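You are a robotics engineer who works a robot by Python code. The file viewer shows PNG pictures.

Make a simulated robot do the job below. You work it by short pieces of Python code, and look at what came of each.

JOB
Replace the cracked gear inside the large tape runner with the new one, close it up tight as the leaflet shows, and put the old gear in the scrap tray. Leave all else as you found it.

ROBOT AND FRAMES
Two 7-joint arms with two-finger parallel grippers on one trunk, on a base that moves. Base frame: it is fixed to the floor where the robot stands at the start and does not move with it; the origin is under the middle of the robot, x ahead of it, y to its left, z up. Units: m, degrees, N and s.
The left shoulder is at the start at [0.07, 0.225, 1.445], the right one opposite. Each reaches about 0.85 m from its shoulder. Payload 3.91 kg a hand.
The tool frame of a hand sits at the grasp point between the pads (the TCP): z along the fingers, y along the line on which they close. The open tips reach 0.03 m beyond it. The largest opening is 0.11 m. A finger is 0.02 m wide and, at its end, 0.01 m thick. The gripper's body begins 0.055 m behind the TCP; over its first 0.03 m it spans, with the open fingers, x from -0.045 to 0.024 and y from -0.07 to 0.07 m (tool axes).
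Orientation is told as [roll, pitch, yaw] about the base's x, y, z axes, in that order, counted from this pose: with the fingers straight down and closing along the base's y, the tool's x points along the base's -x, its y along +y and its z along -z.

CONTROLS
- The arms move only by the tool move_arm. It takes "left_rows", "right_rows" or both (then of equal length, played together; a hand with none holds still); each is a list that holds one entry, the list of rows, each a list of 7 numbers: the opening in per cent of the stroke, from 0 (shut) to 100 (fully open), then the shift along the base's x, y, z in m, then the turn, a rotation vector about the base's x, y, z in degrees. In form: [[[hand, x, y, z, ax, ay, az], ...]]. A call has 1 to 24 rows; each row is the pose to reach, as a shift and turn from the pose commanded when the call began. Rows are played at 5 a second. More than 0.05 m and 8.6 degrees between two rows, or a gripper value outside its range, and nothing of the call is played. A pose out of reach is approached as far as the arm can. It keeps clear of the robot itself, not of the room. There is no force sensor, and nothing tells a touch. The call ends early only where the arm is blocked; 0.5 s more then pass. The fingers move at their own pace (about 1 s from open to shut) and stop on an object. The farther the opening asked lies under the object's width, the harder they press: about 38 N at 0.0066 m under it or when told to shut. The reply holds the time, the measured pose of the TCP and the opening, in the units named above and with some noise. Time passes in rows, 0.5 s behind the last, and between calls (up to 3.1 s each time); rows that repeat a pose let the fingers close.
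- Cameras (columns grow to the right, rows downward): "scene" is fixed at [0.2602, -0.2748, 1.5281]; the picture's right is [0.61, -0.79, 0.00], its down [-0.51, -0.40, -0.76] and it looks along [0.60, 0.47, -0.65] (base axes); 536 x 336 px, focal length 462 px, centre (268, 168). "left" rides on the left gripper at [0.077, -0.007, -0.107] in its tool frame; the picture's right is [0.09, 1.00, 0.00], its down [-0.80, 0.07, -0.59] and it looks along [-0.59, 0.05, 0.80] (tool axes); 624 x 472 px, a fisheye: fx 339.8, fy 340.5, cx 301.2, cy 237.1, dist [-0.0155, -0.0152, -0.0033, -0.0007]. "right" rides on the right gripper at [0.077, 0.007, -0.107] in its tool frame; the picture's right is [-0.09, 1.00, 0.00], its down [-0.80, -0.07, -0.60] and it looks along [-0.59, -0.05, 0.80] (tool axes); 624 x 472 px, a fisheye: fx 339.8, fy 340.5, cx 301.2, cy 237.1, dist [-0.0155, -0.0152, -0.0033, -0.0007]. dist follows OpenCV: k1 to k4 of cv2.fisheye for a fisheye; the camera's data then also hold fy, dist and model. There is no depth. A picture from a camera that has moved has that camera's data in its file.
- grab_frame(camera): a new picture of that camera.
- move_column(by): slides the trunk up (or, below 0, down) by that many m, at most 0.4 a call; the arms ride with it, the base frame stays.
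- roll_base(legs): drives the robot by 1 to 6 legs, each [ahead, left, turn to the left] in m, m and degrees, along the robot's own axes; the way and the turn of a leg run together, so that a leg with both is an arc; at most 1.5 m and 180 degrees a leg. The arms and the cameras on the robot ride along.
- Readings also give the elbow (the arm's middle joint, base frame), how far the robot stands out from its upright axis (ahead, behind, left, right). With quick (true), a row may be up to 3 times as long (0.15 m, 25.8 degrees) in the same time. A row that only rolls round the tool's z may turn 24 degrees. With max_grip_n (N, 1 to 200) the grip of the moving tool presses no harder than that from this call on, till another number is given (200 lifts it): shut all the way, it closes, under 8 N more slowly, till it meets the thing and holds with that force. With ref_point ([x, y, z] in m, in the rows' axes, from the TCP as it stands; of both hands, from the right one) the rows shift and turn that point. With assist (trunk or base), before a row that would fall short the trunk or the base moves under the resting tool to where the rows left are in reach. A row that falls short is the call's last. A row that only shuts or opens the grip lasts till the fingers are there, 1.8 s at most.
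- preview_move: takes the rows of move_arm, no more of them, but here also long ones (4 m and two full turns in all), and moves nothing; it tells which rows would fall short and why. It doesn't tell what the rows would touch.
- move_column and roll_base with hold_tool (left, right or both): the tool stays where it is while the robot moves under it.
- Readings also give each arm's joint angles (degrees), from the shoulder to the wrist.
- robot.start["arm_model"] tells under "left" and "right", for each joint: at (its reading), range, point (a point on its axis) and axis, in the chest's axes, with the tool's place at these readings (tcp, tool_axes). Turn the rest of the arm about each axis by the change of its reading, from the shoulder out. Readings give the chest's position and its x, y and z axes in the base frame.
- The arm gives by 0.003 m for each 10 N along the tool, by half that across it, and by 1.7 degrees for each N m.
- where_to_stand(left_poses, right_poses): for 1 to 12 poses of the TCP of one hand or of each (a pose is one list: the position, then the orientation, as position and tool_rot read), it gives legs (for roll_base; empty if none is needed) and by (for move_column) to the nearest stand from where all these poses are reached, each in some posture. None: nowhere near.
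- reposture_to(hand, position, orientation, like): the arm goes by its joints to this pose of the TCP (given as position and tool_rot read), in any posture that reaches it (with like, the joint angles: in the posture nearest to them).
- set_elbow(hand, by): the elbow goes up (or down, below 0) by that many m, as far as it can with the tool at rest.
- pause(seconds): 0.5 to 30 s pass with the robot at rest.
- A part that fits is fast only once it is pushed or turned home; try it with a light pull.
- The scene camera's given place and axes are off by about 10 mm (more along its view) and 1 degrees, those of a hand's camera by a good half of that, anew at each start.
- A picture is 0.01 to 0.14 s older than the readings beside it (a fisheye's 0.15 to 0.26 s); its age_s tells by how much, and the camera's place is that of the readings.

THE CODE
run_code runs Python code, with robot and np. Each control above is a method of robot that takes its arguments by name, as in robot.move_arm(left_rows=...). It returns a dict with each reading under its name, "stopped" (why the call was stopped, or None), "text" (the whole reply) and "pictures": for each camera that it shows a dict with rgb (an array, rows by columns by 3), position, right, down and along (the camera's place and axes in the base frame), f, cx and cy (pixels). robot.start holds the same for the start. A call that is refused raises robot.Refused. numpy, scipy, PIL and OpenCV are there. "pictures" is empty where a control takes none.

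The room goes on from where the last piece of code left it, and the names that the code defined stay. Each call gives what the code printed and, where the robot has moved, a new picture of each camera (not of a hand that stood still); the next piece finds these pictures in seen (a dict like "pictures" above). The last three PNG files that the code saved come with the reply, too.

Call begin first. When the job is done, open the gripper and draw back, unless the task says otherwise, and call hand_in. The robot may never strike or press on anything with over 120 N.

Request:
begin()

```text
The code runs in /workdir/runs/start0.
time: 0.0
left_position: [0.4944, 0.2612, 0.9718]
left_tool_rot: [-0.1, 0.1, 0.0]
left_grip_width: 0.1098
left_joint angles: [8.3, 0.4, 6.4, 86.7, -6.5, -94.9, 0.1]
left_elbow: [0.1354, 0.228, 1.1515]
right_position: [0.3667, -0.0759, 0.9709]
right_tool_rot: [0.0, 0.2, 0.0]
right_grip_width: 0.1099
right_joint angles: [-8.6, 4.2, -26.2, 105.4, -1.0, -95.7, 27.5]
right_elbow: [0.0453, -0.2401, 1.1459]
trunk travel left (down, up): [-0.94, 0.0]
robot x, y, heading: [-0.0009, -0.005, 0.2]
stands out: [0.54, 0.265, 0.331, 0.301]
chest position: [0.0039, 0.0007, 1.4452]
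chest axes: [[1.0, 0.0, -0.0028], [0.0, 1.0, -0.0005], [0.0028, 0.0005, 1.0]]
at 0 s; pictures: scene, right, left
```

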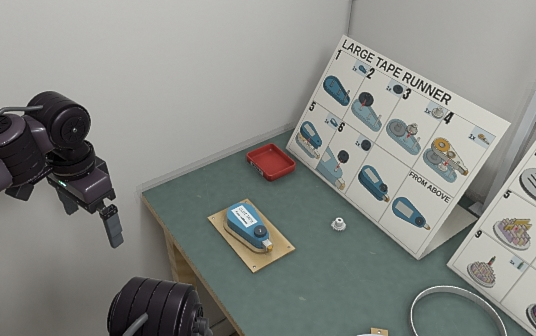

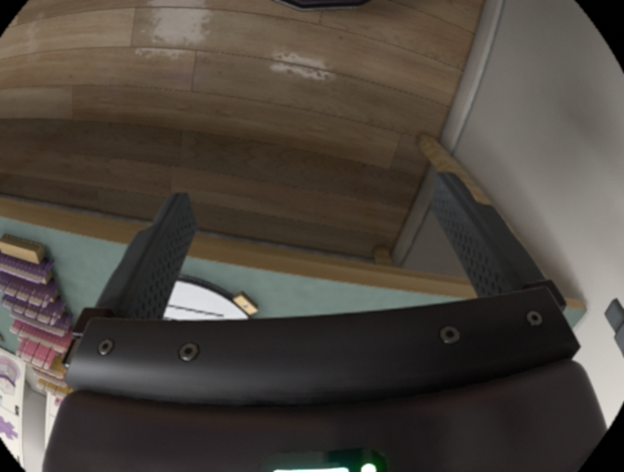

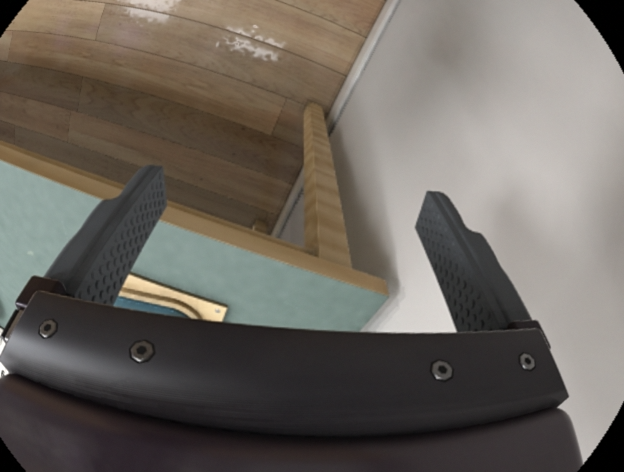

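```python
from PIL import Image
import cv2, json
print(robot.start.keys())
print(robot.start['arm_model'])
for k,v in robot.start['pictures'].items():
    print(k,{a:b for a,b in v.items() if a!='rgb'})
s=robot.grab_frame(camera='scene')
print(s.keys())
im=s['pictures']['scene']['rgb']
Image.fromarray(im).resize((536*3,336*3),Image.LANCZOS).save('a.png')
Image.fromarray(im[20:270,280:520]).resize((240*5,250*5),Image.LANCZOS).save('b.png')
Image.fromarray(im[130:290,190:370]).resize((180*6,160*6),Image.LANCZOS).save('c.png')
```

```text
dict_keys(['stopped', 'text', 'time', 'left_position', 'left_tool_rot', 'left_grip_width', 'left_joint angles', 'left_elbow', 'right_position', 'right_tool_rot', 'right_grip_width', 'right_joint angles', 'right_elbow', 'trunk travel left (down, up)', 'robot x, y, heading', 'stands out', 'chest position', 'chest axes', 'pictures', 'arm_model'])
{'left': {'at': [8.34, 0.37, 6.41, 86.68, -6.49, -94.94, 0.08], 'range': [[-66.0, 170.0], [-23.0, 147.0], [-147.0, 147.0], [2.0, 144.0], [-84.0, 84.0], [-115.0, 115.0], [-172.0, 172.0]], 'point': [[0.0659, 0.1543, 0.0005], [0.0659, 0.2243, 0.0005], [0.0792, 0.2249, -0.0885], [0.1299, 0.2286, -0.2932], [0.4138, 0.2604, -0.2875], [0.4885, 0.2603, -0.2807], [0.4887, 0.2604, -0.3357]], 'axis': [[0.0, -1.0, -0.0005], [0.989, -0.0001, 0.1479], [-0.1479, -0.0069, 0.989], [0.1113, -0.9937, 0.0097], [-0.0907, -0.0004, 0.9959], [-0.0013, -1.0, -0.0005], [-0.0047, -0.0005, 1.0]], 'slides': [False, False, False, False, False, False, False], 'tcp': [0.4894, 0.2604, -0.4707], 'tool_axes': [[-1.0, 0.0, -0.0047], [0.0, 1.0, 0.0005], [0.0047, 0.0005, -1.0]]}, 'right': {'at': [-8.61, 4.21, -26.21, 105.4, -0.99, -95.73, 27.51], 'range': [[-66.0, 170.0], [-23.0, 147.0], [-147.0, 147.0], [2.0, 144.0], [-84.0, 84.0], [-115.0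, 115.0], [-172.0, 172.0]], 'point': [[0.0659, -0.1557, 0.0003], [0.0659, -0.2257, 0.0003], [0.0527, -0.2323, -0.0885], [0.0396, -0.2388, -0.299], [0.2951, -0.1113, -0.2892], [0.3612, -0.0768, -0.2814], [0.3615, -0.0768, -0.3364]], 'axis': [[0.0, -1.0, -0.0005], [-0.9891, -0.0001, 0.1469], [-0.1465, -0.0729, -0.9865], [0.4465, -0.8948, -0.0002], [0.0931, 0.0467, -0.9946], [0.4619, -0.8869, 0.0016], [0.0046, 0.0006, -1.0]], 'slides': [False, False, False, False, False, False, False], 'tcp': [0.3621, -0.0767, -0.4714], 'tool_axes': [[-1.0, 0.0, -0.0046], [0.0, 1.0, 0.0006], [0.0046, 0.0006, -1.0]]}}
scene {'position': array([ 0.2602, -0.2748,  1.5281]), 'right': array([ 0.612 , -0.7909,  0.    ]), 'down': array([-0.5123, -0.3964, -0.7618]), 'along': array([ 0.6025,  0.4662, -0.6478]), 'f': 461.6, 'cx': 268.0, 'cy': 168.0, 'age_s': 0.122}
right {'position': array([ 0.2928, -0.0681,  1.0783]), 'right': array([ 0.0887,  0.996 , -0.001 ]), 'down': array([ 0.8016, -0.0708,  0.5937]), 'along': array([ 0.5912, -0.0534, -0.8047]), 'f': 339.8, 'cx': 301.2, 'cy': 237.1, 'fy': 340.5, 'dist': array([-0.0155, -0.0152, -0.0033, -0.0007]), 'model': 'fisheye', 'age_s': 0.197}
left {'position': array([0.4185, 0.2552, 1.0763]), 'right': array([-8.640e-02,  9.962e-01,  1.000e-04]), 'down': array([0.8022, 0.0695, 0.593 ]), 'along': array([ 0.5909,  0.0513, -0.8051]), 'f': 339.8, 'cx': 301.2, 'cy': 237.1, 'fy': 340.5, 'dist': array([-0.0155, -0.0152, -0.0033, -0.0007]), 'model': 'fisheye', 'age_s': 0.175}
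dict_keys(['stopped', 'text', 'taken', 'pictures'])
at 0 s; pictures: a.png, b.png, c.png
```

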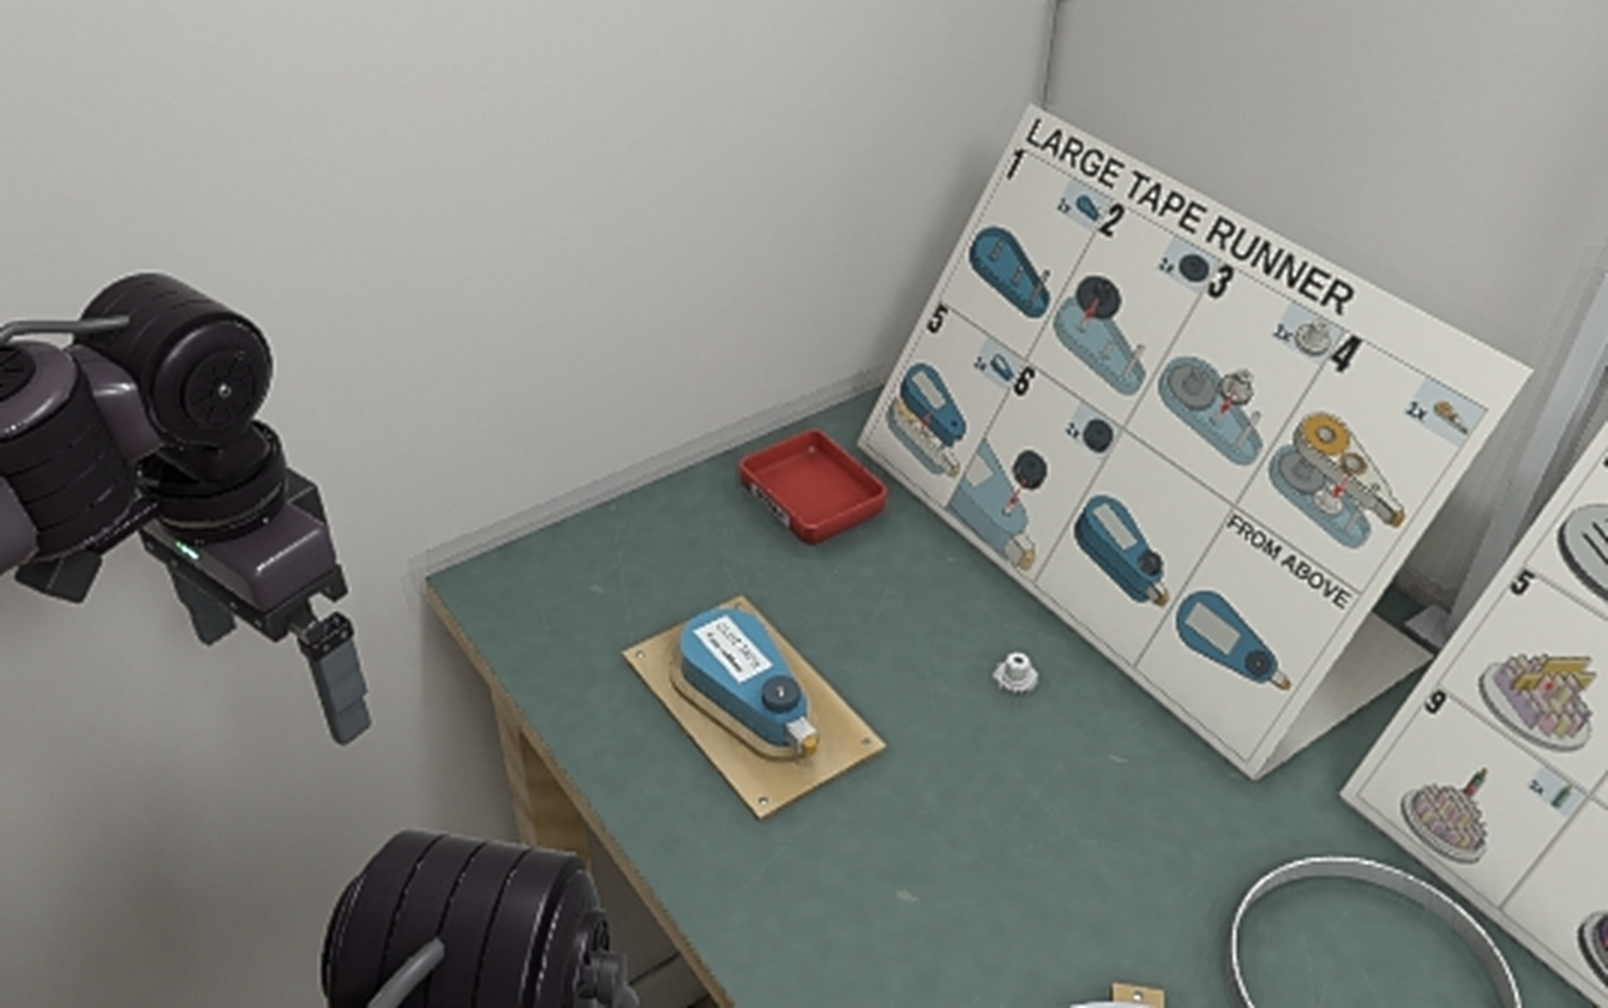

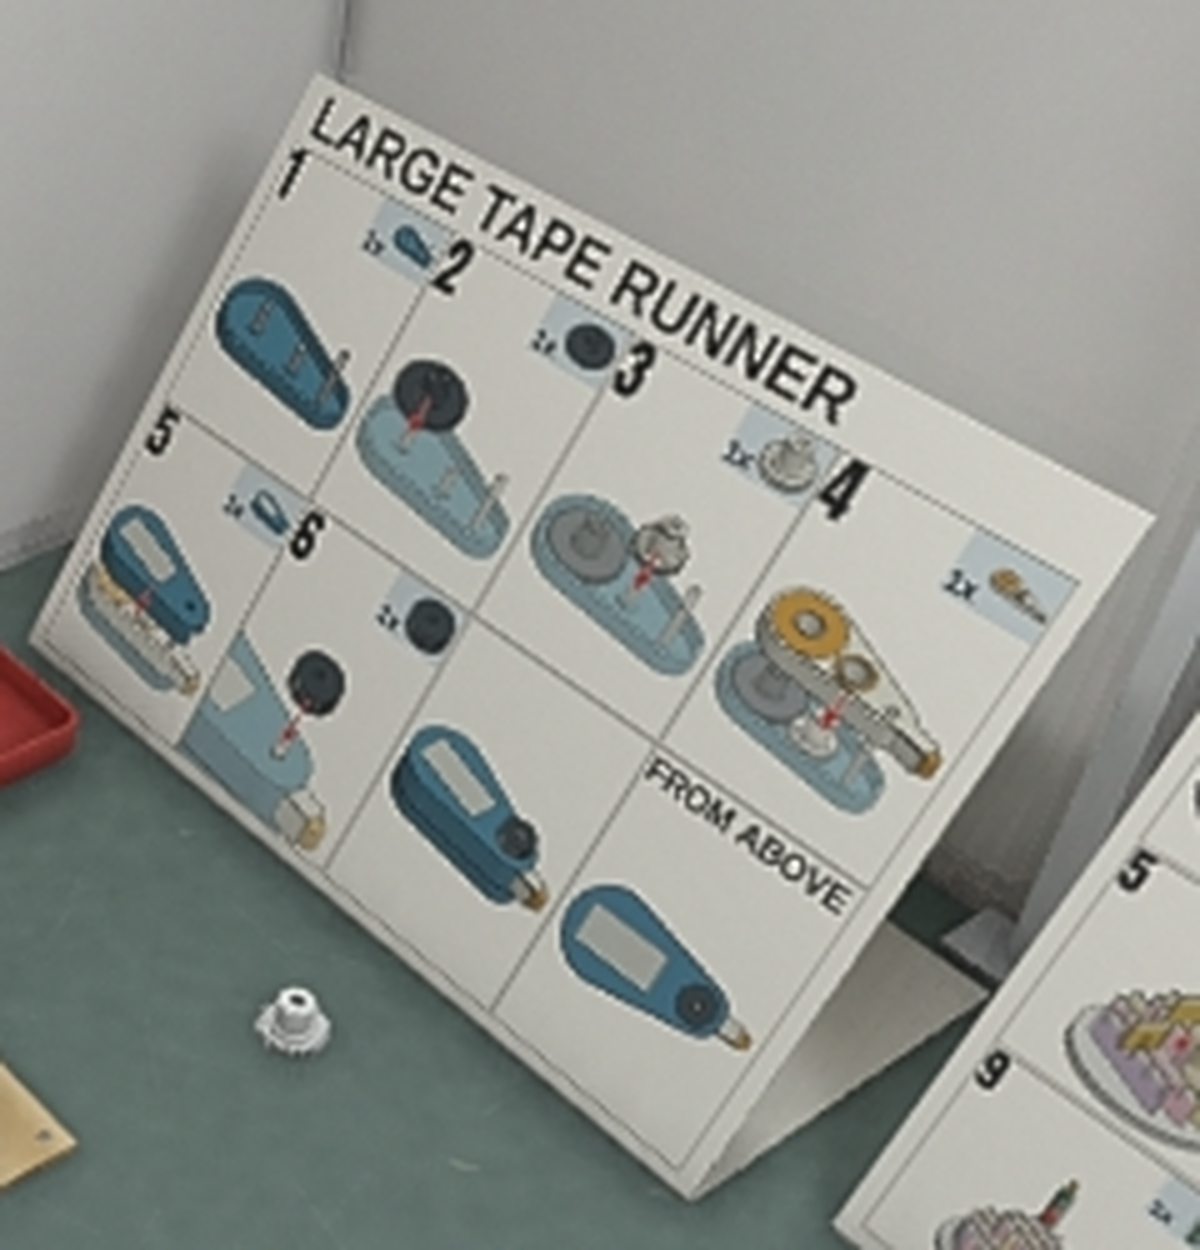

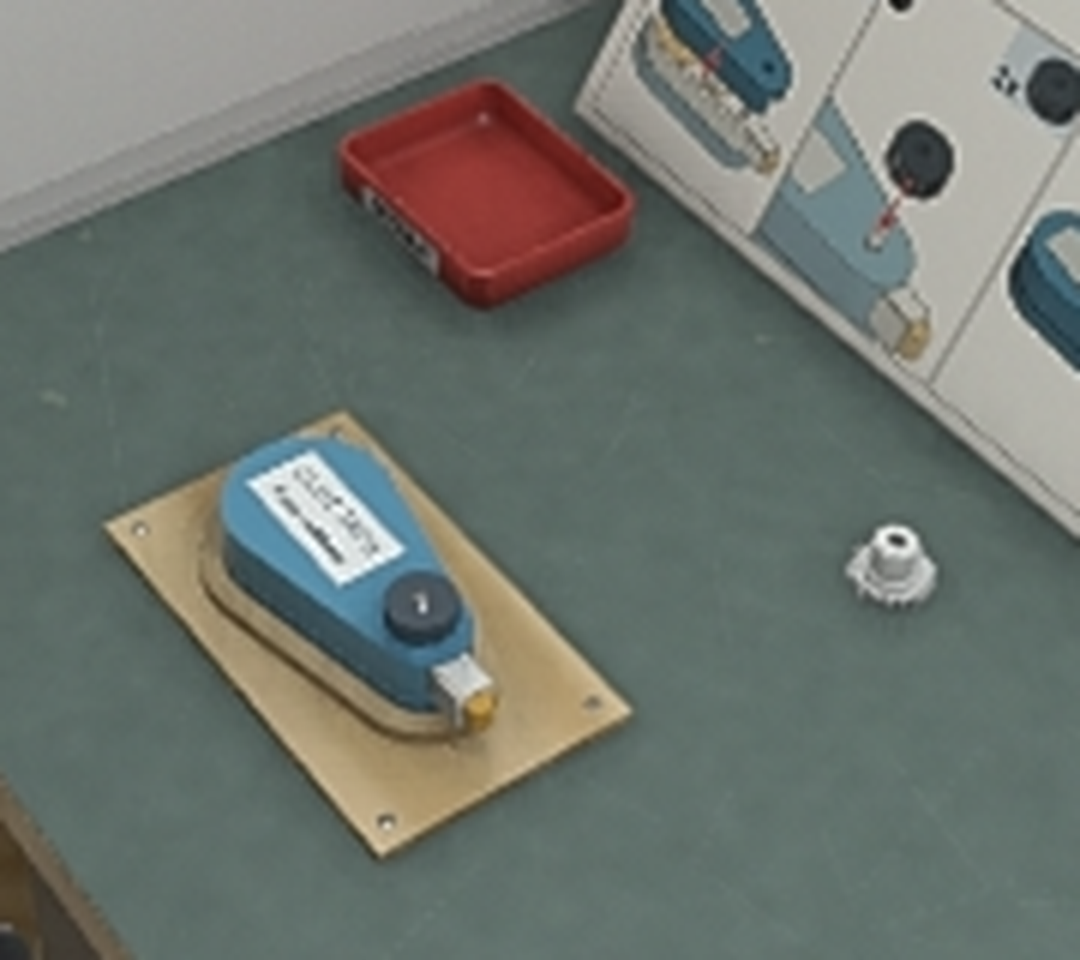

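```python
from scipy.spatial.transform import Rotation as Rot
def camR(c): return np.array([c['right'],c['down'],c['along']],float).T
def ray(c,u,v):
    if c.get('model')=='fisheye':
        x=(u-c['cx'])/c['f']; y=(v-c['cy'])/c['fy']; td=np.hypot(x,y); k=c['dist']; t=td
        for i in range(20):
            t=td/(1+k[0]*t**2+k[1]*t**4+k[2]*t**6+k[3]*t**8)
        d=np.array([x/td*np.sin(t),y/td*np.sin(t),np.cos(t)]) if td>1e-9 else np.array([0,0,1.])
    else:
        d=np.array([(u-c['cx'])/c['f'],(v-c['cy'])/c['f'],1.])
    d=camR(c)@d
    return np.array(c['position'],float),d/np.linalg.norm(d)
def proj(c,P):
    P=np.asarray(P,float)
    p=(P-np.array(c['position']))@camR(c)
    if c.get('model')=='fisheye':
        r=np.hypot(p[...,0],p[...,1])+1e-12; t=np.arctan2(r,p[...,2]); k=c['dist']
        td=t*(1+k[0]*t**2+k[1]*t**4+k[2]*t**6+k[3]*t**8)
        return np.stack([c['cx']+c['f']*td*p[...,0]/r,c['cy']+c['fy']*td*p[...,1]/r],-1)
    return np.stack([c['cx']+c['f']*p[...,0]/p[...,2],c['cy']+c['f']*p[...,1]/p[...,2]],-1)
def onz(c,u,v,z):
    o,d=ray(c,u,v); return o+d*(z-o[2])/d[2]
def tri(obs):
    A=np.zeros((3,3));b=np.zeros(3)
    for c,u,v in obs:
        o,d=ray(c,u,v);M=np.eye(3)-np.outer(d,d);A+=M;b+=M@o
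    P=np.linalg.solve(A,b)
    return P,[np.round(proj(c,P)-[u,v],1) for c,u,v in obs]
np.set_printoptions(precision=4,suppress=True,linewidth=150)
S0=robot.start['pictures']['scene'];L0=robot.start['pictures']['left'];R0=robot.start['pictures']['right']
print(tri([(S0,207.5,217.5),(L0,227,307)]))
print(tri([(S0,142,193),(L0,390,291)]))
for z in (0.75,0.8):
  print(z)
  for n,(u,v) in dict(b1=(207.5,217.5),b2=(247.5,198.5),b3=(295.5,248.5),b4=(253.5,273),gear=(338.5,226),tray=(271,163),l1=(286,148),l2=(418,260),tc=(142,193),te=(243,335),ring=(460,315)).items():
    print(n,onz(S0,u,v,z))
```

```text
(array([0.6829, 0.2051, 0.8555]), [array([-0.5,  3.8]), array([2.1, 7.2])])
(array([0.6554, 0.3692, 0.8467]), [array([-0. ,  3.9]), array([3.2, 7.4])])
0.75
b1 [0.7587 0.2877 0.75  ]
b2 [0.8637 0.2548 0.75  ]
b3 [0.808 0.074 0.75 ]
b4 [0.7025 0.1051 0.75  ]
gear [0.9212 0.0345 0.75  ]
tray [1.0048 0.2914 0.75  ]
l1 [1.081  0.2979 0.75  ]
l2 [ 0.9406 -0.1481  0.75  ]
tc [0.7206 0.4712 0.75  ]
te [0.5838 0.0333 0.75  ]
ring [ 0.8666 -0.2652  0.75  ]
0.8
b1 [0.7267 0.2515 0.8   ]
b2 [0.8249 0.2207 0.8   ]
b3 [0.7728 0.0516 0.8   ]
b4 [0.6741 0.0807 0.8   ]
gear [0.8787 0.0147 0.8   ]
tray [0.957 0.255 0.8  ]
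l1 [1.0283 0.2611 0.8   ]
l2 [ 0.8969 -0.1563  0.8   ]
tc [0.691  0.4232 0.8   ]
te [0.563  0.0135 0.8   ]
ring [ 0.8276 -0.2658  0.8   ]
at 0 s; pictures: none, as the robot has not moved
```

```python
RD=np.diag([-1.,1,-1])
def rpy2R(rpy): return Rot.from_euler('xyz',rpy,degrees=True).as_matrix()@RD
def R2rpy(R): return Rot.from_matrix(R@RD).as_euler('xyz',degrees=True)
for z in (0.85,):
  for n,(u,v) in dict(b1=(207.5,217.5),b2=(247.5,198.5),b3=(295.5,248.5),b4=(253.5,273),gear=(338.5,226),tray=(271,163),l1=(286,148),l2=(418,260),tc=(142,193),te=(243,335),ring=(460,315),wall=(292,130)).items():
    print(n,onz(S0,u,v,z))
poses=[[0.70,0.12,0.87,0,0,0],[0.70,0.12,0.87,0,0,90],[0.70,0.12,0.87,0,0,-90],[0.83,0.0,0.87,0,0,0],[0.9,0.21,0.9,0,0,0],[0.70,0.12,1.05,0,0,0]]
print(robot.where_to_stand(left_poses=poses)['text'])
print(robot.where_to_stand(right_poses=poses)['text'])
print(robot.preview_move(left_rows=[[[100,0.1,-0.1,0.1,0,0,0],[100,0.2,-0.14,0.1,0,0,0],[100,0.2,-0.14,-0.05,0,0,0]]])['text'])
```

```text
b1 [0.6946 0.2154 0.85  ]
b2 [0.7861 0.1867 0.85  ]
b3 [0.7376 0.0292 0.85  ]
b4 [0.6457 0.0563 0.85  ]
gear [ 0.8362 -0.0052  0.85  ]
tray [0.9091 0.2186 0.85  ]
l1 [0.9755 0.2243 0.85  ]
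l2 [ 0.8532 -0.1644  0.85  ]
tc [0.6614 0.3753 0.85  ]
te [ 0.5422 -0.0063  0.85  ]
ring [ 0.7887 -0.2664  0.85  ]
wall [1.0442 0.2557 0.85  ]
legs: [[0.375, -0.075, 0.0]]
by: -0.1
legs: [[0.375, 0.15, 0.0], [0.0, 0.0, 15.0]]
by: -0.2
left hand would fall short: row 3 (row 3: the arm is stretched; short by 0.136 m and 0.0 degrees; the last pose is in reach with the trunk moved by -0.15 m; with assist the robot looks for a place from which the rows are in reach)
at 0 s; pictures: scene
```

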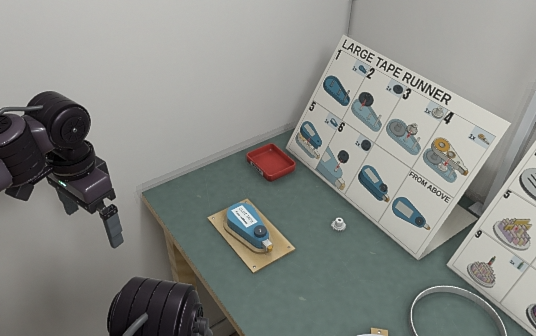

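```python
import time
CMD={};GR={'left':100,'right':100};LAST={}
def sync(r,hands=('left','right')):
    for h in hands:
        CMD[h]=[np.array(r[h+'_position'],float),rpy2R(r[h+'_tool_rot'])]
sync(robot.start)
def show(r,h=None):
    for hh in ([h] if h else ['left','right']):
        print(hh,np.array(r[hh+'_position']),r[hh+'_tool_rot'],'w',r[hh+'_grip_width'],'q',r[hh+'_joint angles'])
    if r['stopped']: print('STOPPED',r['stopped'])
def play(h,poses,**kw):
    # poses: list of (grip,pos,R), absolute
    r=None
    for i in range(0,len(poses),24):
        ch=poses[i:i+24];p0,R0_=CMD[h]
        rows=[[float(g)]+[float(x) for x in (p-p0)]+[float(x) for x in Rot.from_matrix(R@R0_.T).as_rotvec(degrees=True)] for g,p,R in ch]
        r=robot.move_arm(**{h+'_rows':[rows]},**kw)
        LAST['r']=r
        CMD[h]=[np.array(ch[-1][1]),ch[-1][2]];GR[h]=ch[-1][0]
        if r['stopped'] or 'short' in r['text']:
            print('!!',r['text']); sync(r,[h]); r['bad']=True; return r
    return r
def path(h,p=None,rpy=None,R=None,g=None,step=0.03,ang=7,hold=0,frm=None):
    p0,R0_=CMD[h] if frm is None else frm
    p=p0 if p is None else np.array(p,float)
    if rpy is not None: R=rpy2R(rpy)
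    if R is None: R=R0_
    g=GR[h] if g is None else g
    rv=Rot.from_matrix(R@R0_.T).as_rotvec()
    n=int(max(1,np.ceil(np.linalg.norm(p-p0)/step),np.ceil(np.degrees(np.linalg.norm(rv))/ang)))
    ps=[(g,p0+(p-p0)*k/n,Rot.from_rotvec(rv*k/n).as_matrix()@R0_) for k in range(1,n+1)]
    return ps+[ps[-1]]*hold
def go(h,p=None,rpy=None,R=None,g=None,step=0.03,ang=7,hold=0,quiet=False,**kw):
    r=play(h,path(h,p,rpy,R,g,step,ang,hold),**kw)
    if not quiet: show(r,h)
    return r
def rel(h,d,**kw): return go(h,CMD[h][0]+np.array(d,float),**kw)
r=rel('left',[0,-0.05,0.17])
r=rel('right',[-0.03,-0.15,0.17])
print(r['text'])
```

```text
!! time: 2.5
left_position: [0.4929, 0.2509, 0.9999]
left_tool_rot: [-0.1, 0.1, 0.0]
left_grip_width: 0.1098
left_joint angles: [13.9, -5.9, 19.9, 86.2, -53.9, -102.5, 35.0]
left_elbow: [0.1628, 0.2003, 1.1587]
left hand out of reach, approached as far as the arm can: row 2 (row 2: the arm would meet the robot's body; short by 0.029 m and 0.0 degrees)
right_position: [0.3666, -0.0762, 0.9709]
right_tool_rot: [0.0, 0.2, 0.0]
right_grip_width: 0.1099
right_joint angles: [-8.6, 4.2, -26.2, 105.4, -1.0, -95.8, 27.5]
right_elbow: [0.0453, -0.2401, 1.1459]
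left joints allow a turn about the tool's z of: [0.0, -230.0]
trunk travel left (down, up): [-0.94, 0.0]
robot x, y, heading: [-0.0009, -0.005, 0.2]
stands out: [0.545, 0.265, 0.348, 0.301]
chest position: [0.0039, 0.0006, 1.4454]
chest axes: [[1.0, 0.0, -0.0029], [0.0, 1.0, -0.0004], [0.0029, 0.0004, 1.0]]
left [0.4929 0.2509 0.9999] [-0.1, 0.1, 0.0] w 0.1098 q [13.9, -5.9, 19.9, 86.2, -53.9, -102.5, 35.0]
!! time: 4.6
left_position: [0.493, 0.2507, 0.9998]
left_tool_rot: [-0.2, 0.1, 0.0]
left_grip_width: 0.1098
left_joint angles: [13.9, -5.9, 19.9, 86.2, -53.9, -102.5, 35.0]
left_elbow: [0.1628, 0.2003, 1.1587]
right_position: [0.3538, -0.1265, 1.0291]
right_tool_rot: [0.0, 0.2, 0.0]
right_grip_width: 0.1099
right_joint angles: [-15.1, -2.6, -10.9, 118.3, -21.0, -104.9, 30.3]
right_elbow: [0.0121, -0.2097, 1.1471]
right hand out of reach, approached as far as the arm can: row 3 (row 3: the arm would meet the robot's body; short by 0.01 m and 0.0 degrees)
right joints allow a turn about the tool's z of: [190.0, 0.0]
trunk travel left (down, up): [-0.94, 0.0]
robot x, y, heading: [-0.0009, -0.005, 0.2]
stands out: [0.545, 0.265, 0.348, 0.282]
chest position: [0.0039, 0.0006, 1.4452]
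chest axes: [[1.0, 0.0, -0.0028], [0.0, 1.0, -0.0004], [0.0028, 0.0004, 1.0]]
right [ 0.3538 -0.1265  1.0291] [0.0, 0.2, 0.0] w 0.1099 q [-15.1, -2.6, -10.9, 118.3, -21.0, -104.9, 30.3]
time: 4.6
left_position: [0.493, 0.2507, 0.9998]
left_tool_rot: [-0.2, 0.1, 0.0]
left_grip_width: 0.1098
left_joint angles: [13.9, -5.9, 19.9, 86.2, -53.9, -102.5, 35.0]
left_elbow: [0.1628, 0.2003, 1.1587]
right_position: [0.3538, -0.1265, 1.0291]
right_tool_rot: [0.0, 0.2, 0.0]
right_grip_width: 0.1099
right_joint angles: [-15.1, -2.6, -10.9, 118.3, -21.0, -104.9, 30.3]
right_elbow: [0.0121, -0.2097, 1.1471]
right hand out of reach, approached as far as the arm can: row 3 (row 3: the arm would meet the robot's body; short by 0.01 m and 0.0 degrees)
right joints allow a turn about the tool's z of: [190.0, 0.0]
trunk travel left (down, up): [-0.94, 0.0]
robot x, y, heading: [-0.0009, -0.005, 0.2]
stands out: [0.545, 0.265, 0.348, 0.282]
chest position: [0.0039, 0.0006, 1.4452]
chest axes: [[1.0, 0.0, -0.0028], [0.0, 1.0, -0.0004], [0.0028, 0.0004, 1.0]]
at 5 s; pictures: scene, right, left
```

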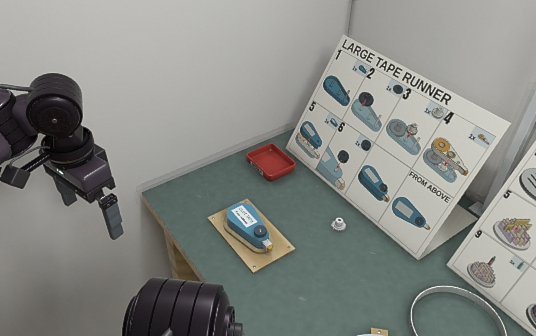

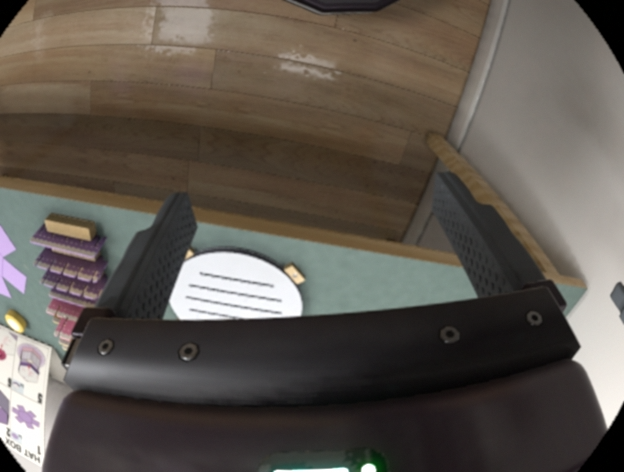

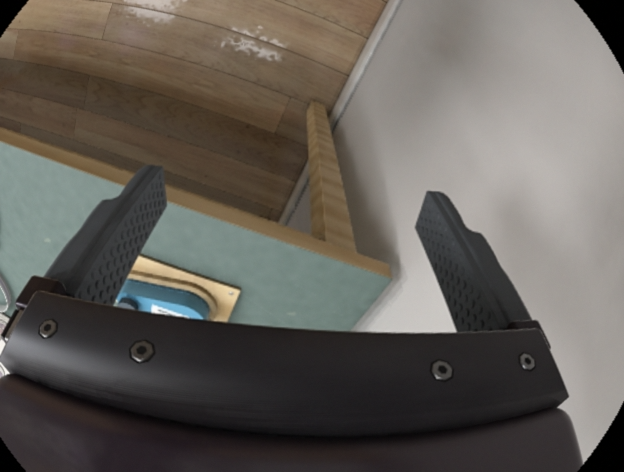

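```python
r=go('left',[0.50,0.17,0.985],[0,0,0])
r=go('right',[0.34,-0.20,1.0],[0,0,0])
r=robot.roll_base(legs=[[0.14,-0.03,0]])
print(r['text']);sync(r)
```

```text
left [0.5006 0.1719 0.9858] [0.0, 0.1, 0.1] w 0.1098 q [13.7, -5.1, 5.8, 82.4, -48.7, -98.5, 44.0]
!! time: 7.2
left_position: [0.5001, 0.1716, 0.9859]
left_tool_rot: [-0.1, 0.1, 0.0]
left_grip_width: 0.1098
left_joint angles: [13.6, -5.2, 5.9, 82.6, -48.8, -98.5, 43.9]
left_elbow: [0.1607, 0.2001, 1.1612]
right_position: [0.3429, -0.1882, 1.0033]
right_tool_rot: [0.0, 0.2, 0.0]
right_grip_width: 0.1099
right_joint angles: [-18.4, -9.3, 6.2, 118.0, -38.6, -100.9, 29.3]
right_elbow: [-0.0066, -0.181, 1.1594]
right hand out of reach, approached as far as the arm can: row 3 (row 3: the arm would meet the robot's body; short by 0.011 m and 0.0 degrees)
right joints allow a turn about the tool's z of: [200.0, 0.0]
trunk travel left (down, up): [-0.94, 0.0]
robot x, y, heading: [-0.0009, -0.005, 0.2]
stands out: [0.553, 0.265, 0.285, 0.288]
chest position: [0.0043, -0.0005, 1.4448]
chest axes: [[1.0, 0.0, -0.0027], [0.0, 1.0, -0.0001], [0.0027, 0.0001, 1.0]]
right [ 0.3429 -0.1882  1.0033] [0.0, 0.2, 0.0] w 0.1099 q [-18.4, -9.3, 6.2, 118.0, -38.6, -100.9, 29.3]
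time: 9.3
left_position: [0.6383, 0.144, 0.9866]
left_tool_rot: [-0.1, 0.1, 0.1]
left_grip_width: 0.1098
left_joint angles: [13.6, -5.2, 6.0, 82.7, -48.8, -98.6, 43.9]
left_elbow: [0.2982, 0.1697, 1.1588]
right_position: [0.4804, -0.2177, 1.002]
right_tool_rot: [0.0, 0.3, 0.1]
right_grip_width: 0.1099
right_joint angles: [-18.3, -9.2, 6.1, 117.9, -38.6, -100.9, 29.4]
right_elbow: [0.1323, -0.2077, 1.1569]
trunk travel left (down, up): [-0.94, 0.0]
robot x, y, heading: [0.135, -0.0288, -0.1]
stands out: [0.554, 0.265, 0.285, 0.288]
chest position: [0.1414, -0.0297, 1.4443]
chest axes: [[1.0, 0.0013, -0.0036], [-0.0013, 1.0, 0.0001], [0.0036, -0.0001, 1.0]]
at 9 s; pictures: scene, right, left
```

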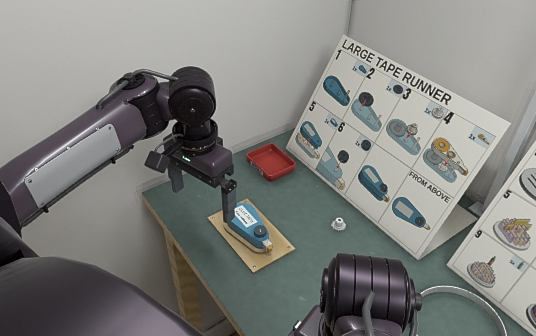

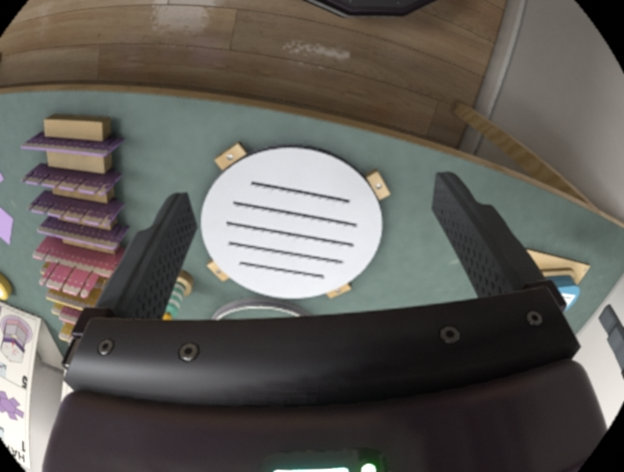

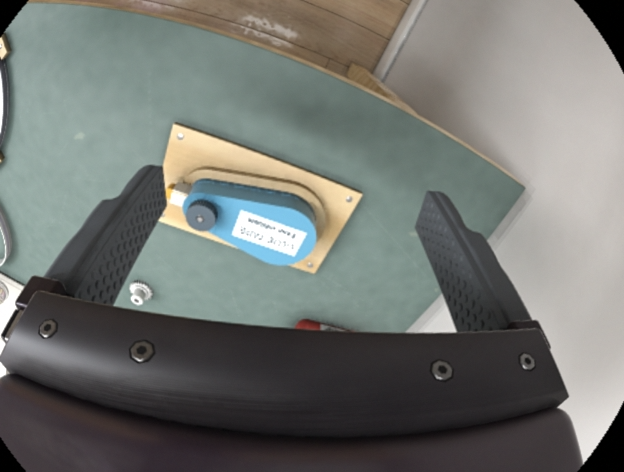

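```python
VIEWS={}
def snap(cam,name=None):
    c=robot.grab_frame(camera=cam)['pictures'][cam]
    if name: VIEWS[name]=c
    return c
def crop(c,box,s,fn,rot=0,grid=None):
    im=c['rgb'] if isinstance(c,dict) else c
    u0,v0,u1,v1=[int(round(x)) for x in box]
    I=Image.fromarray(im).crop((u0,v0,u1,v1)).resize((int((u1-u0)*s),int((v1-v0)*s)),Image.BICUBIC)
    if grid:
        from PIL import ImageDraw
        d=ImageDraw.Draw(I)
        for u in range((u0//grid+1)*grid,u1,grid):
            x=(u-u0+0.5)*s; d.line([(x,0),(x,10)],fill=(255,255,0)); d.text((x+2,10),str(u),fill=(255,255,0))
            for v in range((v0//grid+1)*grid,v1,grid):
                y=(v-v0+0.5)*s; d.point([(x,y),(x+1,y),(x-1,y),(x,y+1),(x,y-1)],fill=(255,0,255))
        for v in range((v0//grid+1)*grid,v1,grid):
            y=(v-v0+0.5)*s; d.line([(0,y),(10,y)],fill=(255,255,0)); d.text((12,y-5),str(v),fill=(255,255,0))
    if rot: I=I.rotate(rot,expand=True)
    if fn: I.save(fn)
    return I
c=snap('left','L1')
crop(c,(110,100,390,320),4,'a.png',grid=20)
r=go('left',[0.76,0.07,1.10],[0,-42,-17])
c=snap('left','leaf')
crop(c,(0,0,624,340),2.5,'b.png',rot=180)
```

```text
left [0.7587 0.0691 1.1003] [0.3, -42.0, -17.0] w 0.1098 q [20.9, 15.1, -22.5, 92.5, -31.1, -59.5, 41.9]
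at 11 s; pictures: scene, left, a.png, b.png
```

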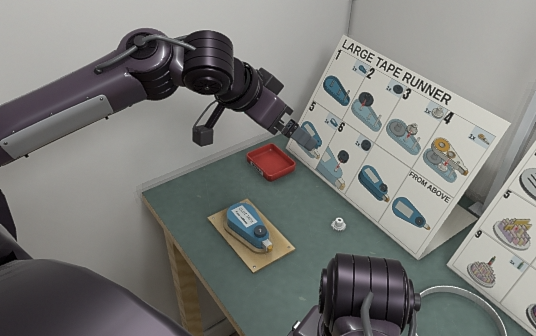

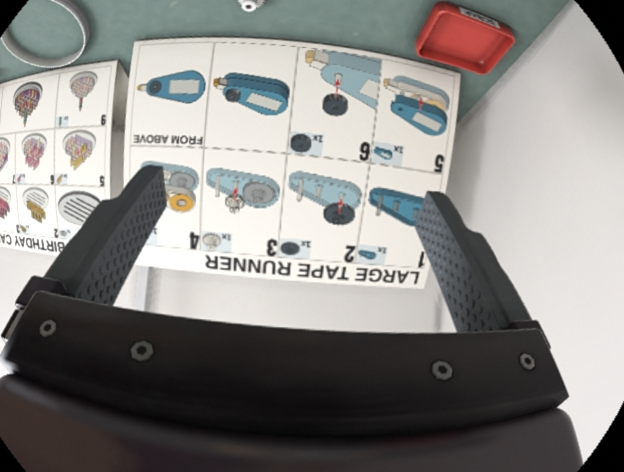

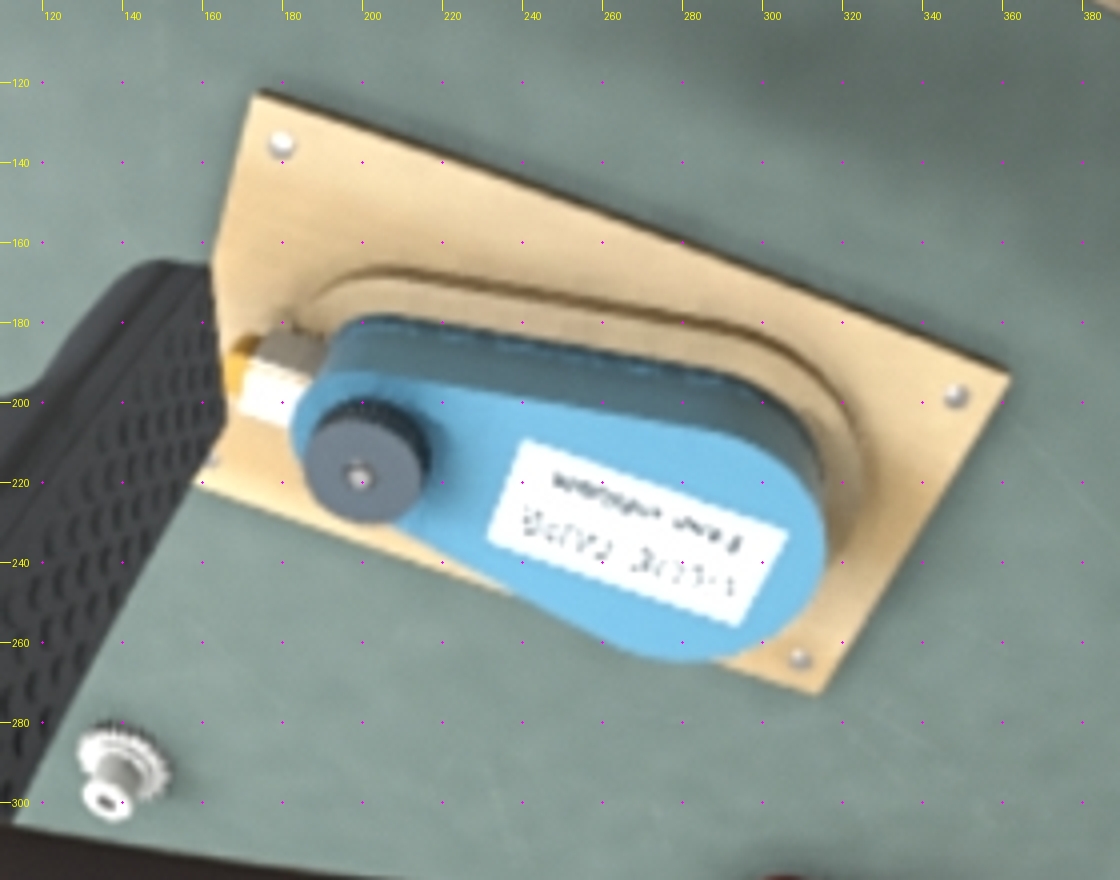

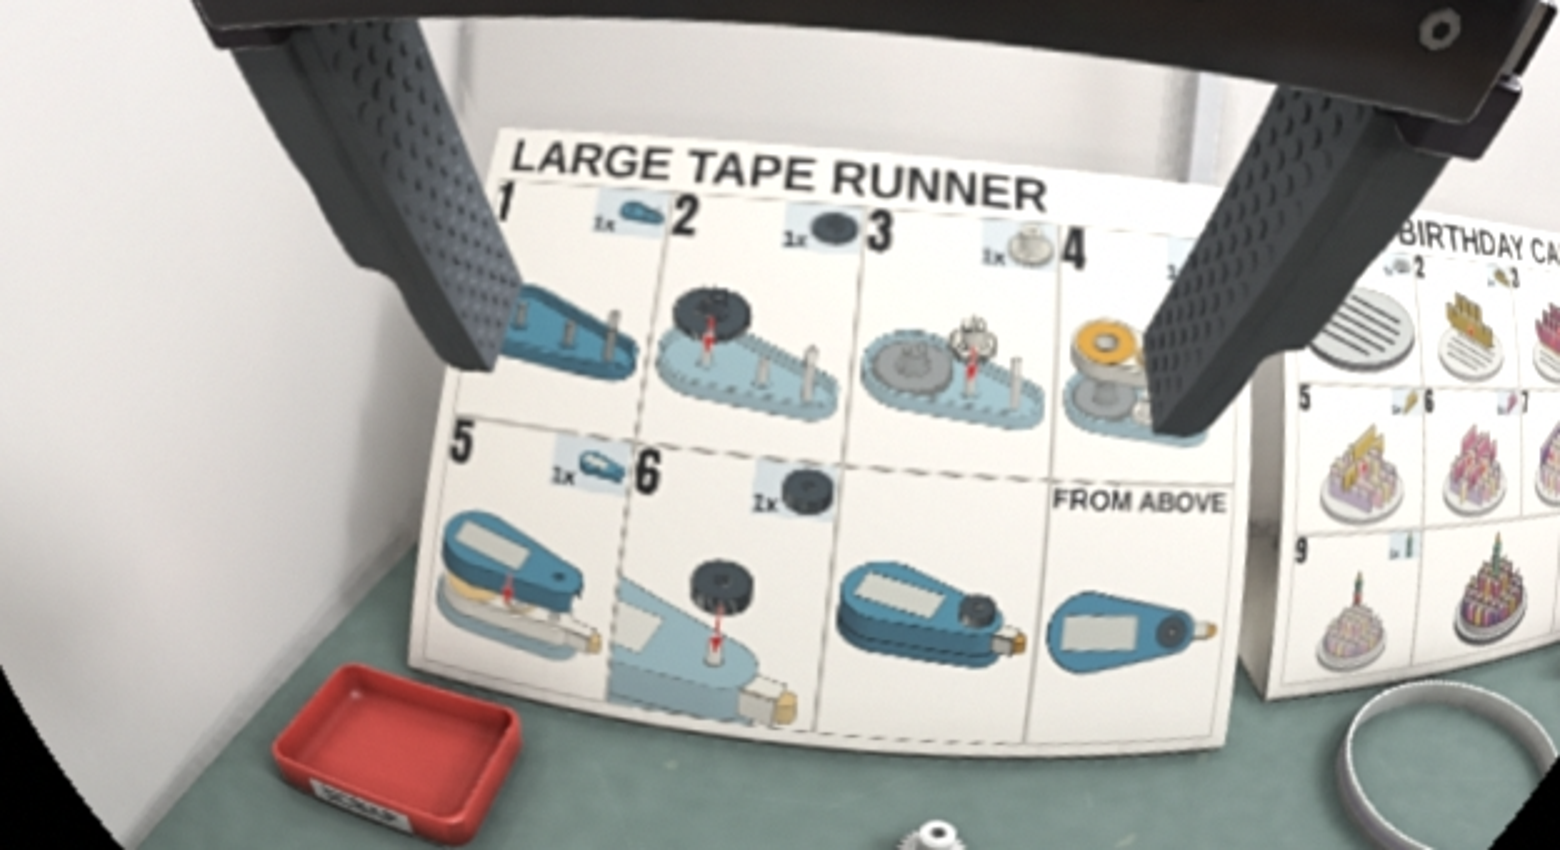

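```python
L1=VIEWS['L1'];LF=VIEWS['leaf']
print('b1',tri([(S0,207.5,217.5),(L0,227,307),(L1,362,193)]))
print('b1',tri([(L0,227,307),(L1,362,193)]))
print('b4',tri([(S0,253.5,273),(L1,173,122.5)]))
print('b2',tri([(S0,247.5,198.5),(L1,314.5,272.5)]))
print('nut',tri([(S0,260.2,230.5),(L1,199,218.5)]))
print('gear',tri([(S0,339.7,220),(L1,135.7,300),(LF,249,7)]))
print('lf tl',tri([(S0,343.7,34.5),(LF,424,288)]))
print('lf bl',tri([(S0,286,148),(LF,460,74)]))
print('lf br',tri([(S0,418.5,259.5),(LF,134,41)]))
```

```text
b1 (array([0.6853, 0.2025, 0.8543]), [array([1.3, 4.1]), array([-0. ,  7.6]), array([ 6.6, -1.8])])
b1 (array([0.6952, 0.2004, 0.8371]), [array([1. , 1.3]), array([-1.3, -1.6])])
b4 (array([0.6359, 0.0495, 0.864 ]), [array([-0.7,  0.6]), array([-0.6,  2.1])])
b2 (array([0.7611, 0.1664, 0.8764]), [array([-0.6,  1.8]), array([0.5, 4.2])])
nut (array([0.6913, 0.0778, 0.9053]), [array([-0.6,  1. ]), array([-0.2,  3. ])])
gear (array([ 0.8217, -0.0106,  0.8753]), [array([-1.4,  2.8]), array([3.5, 4.2]), array([-4. ,  2.6])])
lf tl (array([1.1028, 0.1665, 1.1004]), [array([2. , 2.7]), array([3.6, 3.4])])
lf bl (array([0.936 , 0.1975, 0.8813]), [array([-0.3,  2.1]), array([1.2, 4. ])])
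lf br (array([ 0.8434, -0.1653,  0.8535]), [array([-1.9,  2.9]), array([0.7, 4.8])])
at 11 s; pictures: none, as the robot has not moved
```

```python
r=go('right',[0.56,-0.21,1.09],[0,-35,0])
r=go('left',[0.70,0.05,1.07],[0,-42,-17])
r=robot.roll_base(legs=[[0.16,0,0]])
print(r['text']);sync(r)
```

```text
right [ 0.5597 -0.2106  1.0904] [0.2, -35.1, 0.0] w 0.1099 q [-16.2, 30.0, -13.1, 130.8, -24.8, -72.1, 55.5]
left [0.6979 0.0494 1.0692] [0.3, -41.9, -16.9] w 0.1098 q [12.8, 20.8, -30.6, 101.5, -20.5, -58.8, 42.1]
time: 16.9
left_position: [0.862, 0.0506, 1.0686]
left_tool_rot: [0.3, -41.9, -16.9]
left_grip_width: 0.1098
left_joint angles: [12.7, 20.8, -30.5, 101.5, -20.6, -58.8, 42.1]
left_elbow: [0.4484, 0.2912, 1.173]
right_position: [0.7226, -0.2112, 1.0906]
right_tool_rot: [0.2, -35.0, -0.1]
right_grip_width: 0.1099
right_joint angles: [-16.1, 29.9, -13.1, 130.7, -24.9, -72.2, 55.5]
right_elbow: [0.3159, -0.4019, 1.1851]
trunk travel left (down, up): [-0.94, 0.0]
robot x, y, heading: [0.2936, -0.0289, 0.3]
stands out: [0.608, 0.265, 0.396, 0.444]
chest position: [0.3031, -0.0283, 1.4447]
chest axes: [[1.0, 0.0014, -0.0036], [-0.0014, 1.0, 0.0003], [0.0036, -0.0003, 1.0]]
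at 17 s; pictures: scene, right, left
```

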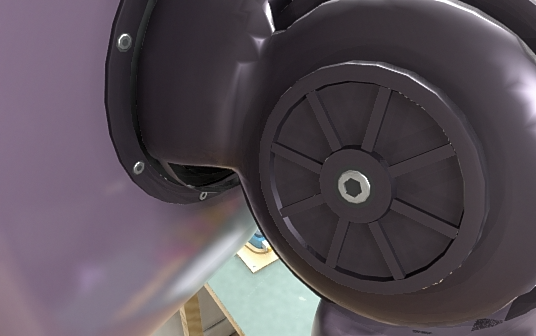

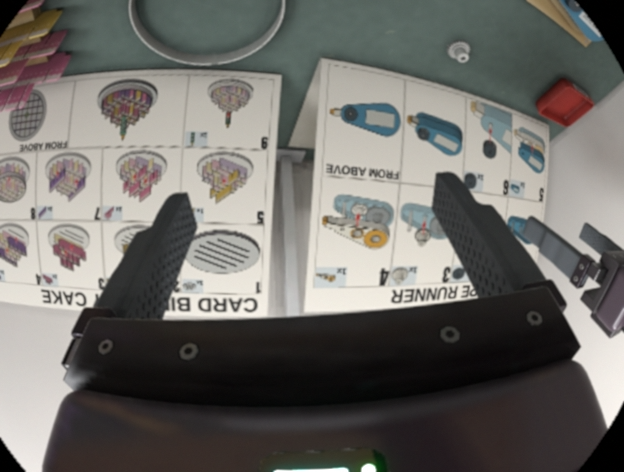

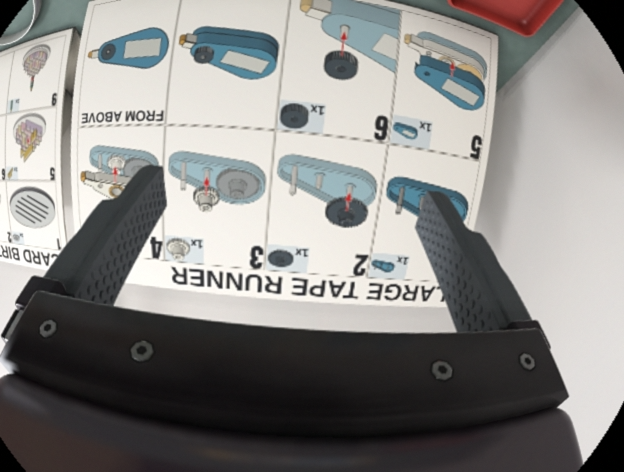

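```python
c=snap('left','leaf2')
print('3',tri([(LF,271.5,246.5),(c,256,258)]))
print('6',tri([(LF,364.5,152),(c,381.5,127)]))
print('gear3',tri([(LF,234.5,203),(c,206,198)]))
r=go('left',[0.905,-0.05,1.06],[0,-35,-17])
c=snap('left','leaf3')
crop(c,(130,60,450,310),4.5,'b.png',rot=180)
```

```text
3 (array([ 1.0421, -0.038 ,  1.0518]), [array([0.1, 0.1]), array([-0.1, -0.1])])
6 (array([0.9588, 0.0833, 0.9648]), [array([-0.5, -0.3]), array([0.7, 0.5])])
gear3 (array([ 0.996 , -0.0747,  1.0058]), [array([ 0.1, -0.9]), array([-0.1,  1.2])])
left [ 0.9018 -0.0493  1.0593] [0.2, -35.0, -17.2] w 0.1098 q [27.2, 4.8, -38.2, 80.6, -17.4, -65.2, 40.4]
at 18 s; pictures: scene, left, b.png
```

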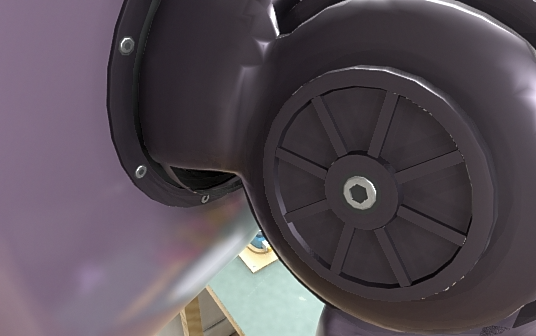

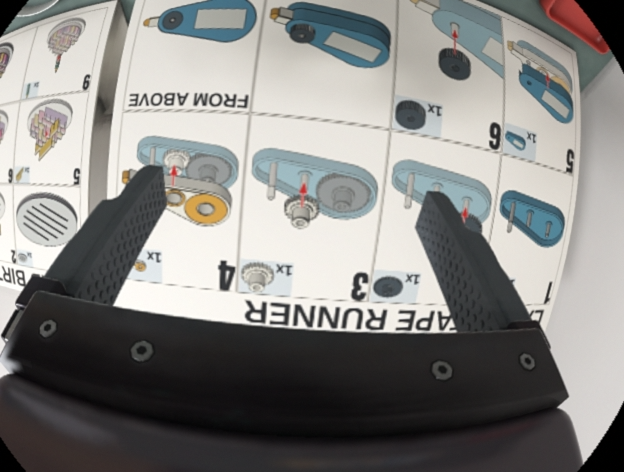

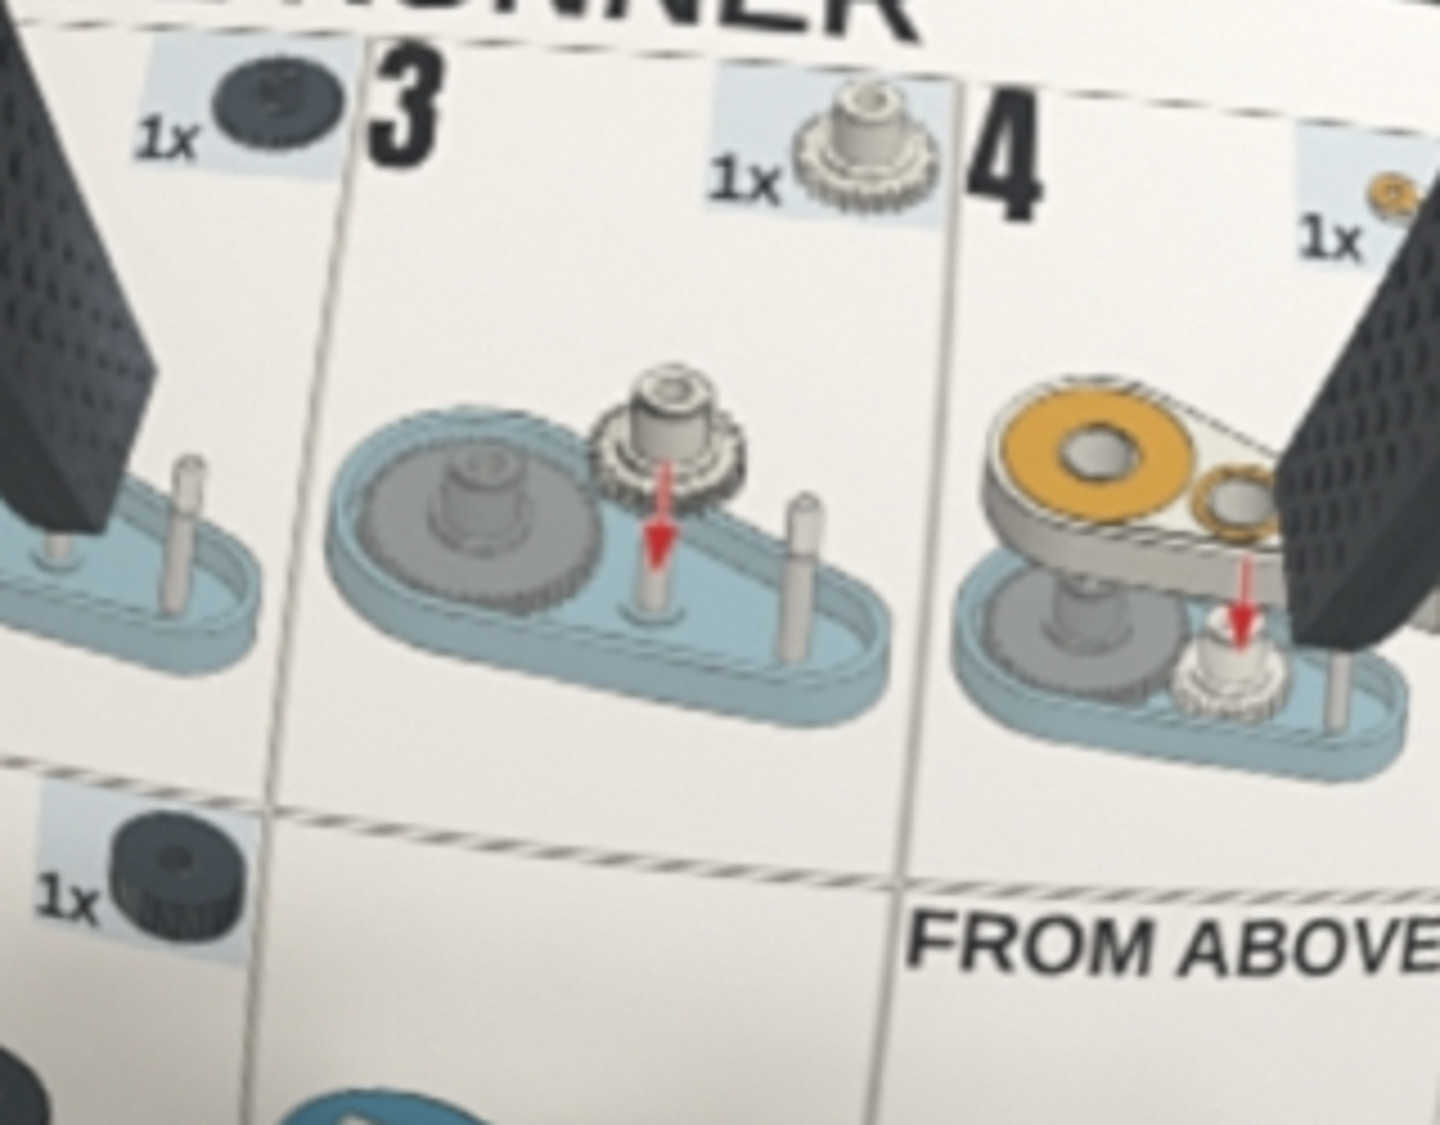

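```python
r=go('left',[0.885,-0.125,1.05],[0,-35,-17])
c=snap('left','leaf4')
crop(c,(190,110,400,300),6,'b.png',rot=180)
r=go('left',[0.88,0.10,0.985],[0,-30,-17])
c=snap('left','leaf5')
crop(c,(130,60,450,310),4.5,'c.png',rot=180)
```

```text
left [ 0.8839 -0.1249  1.0481] [0.2, -35.0, -17.1] w 0.1098 q [31.3, -1.3, -49.4, 73.5, -8.2, -65.1, 42.7]
left [0.8766 0.1016 0.9837] [0.1, -30.1, -17.3] w 0.1098 q [15.4, 16.3, -22.4, 83.6, -31.6, -56.3, 38.9]
at 22 s; pictures: scene, left, b.png, c.png
```

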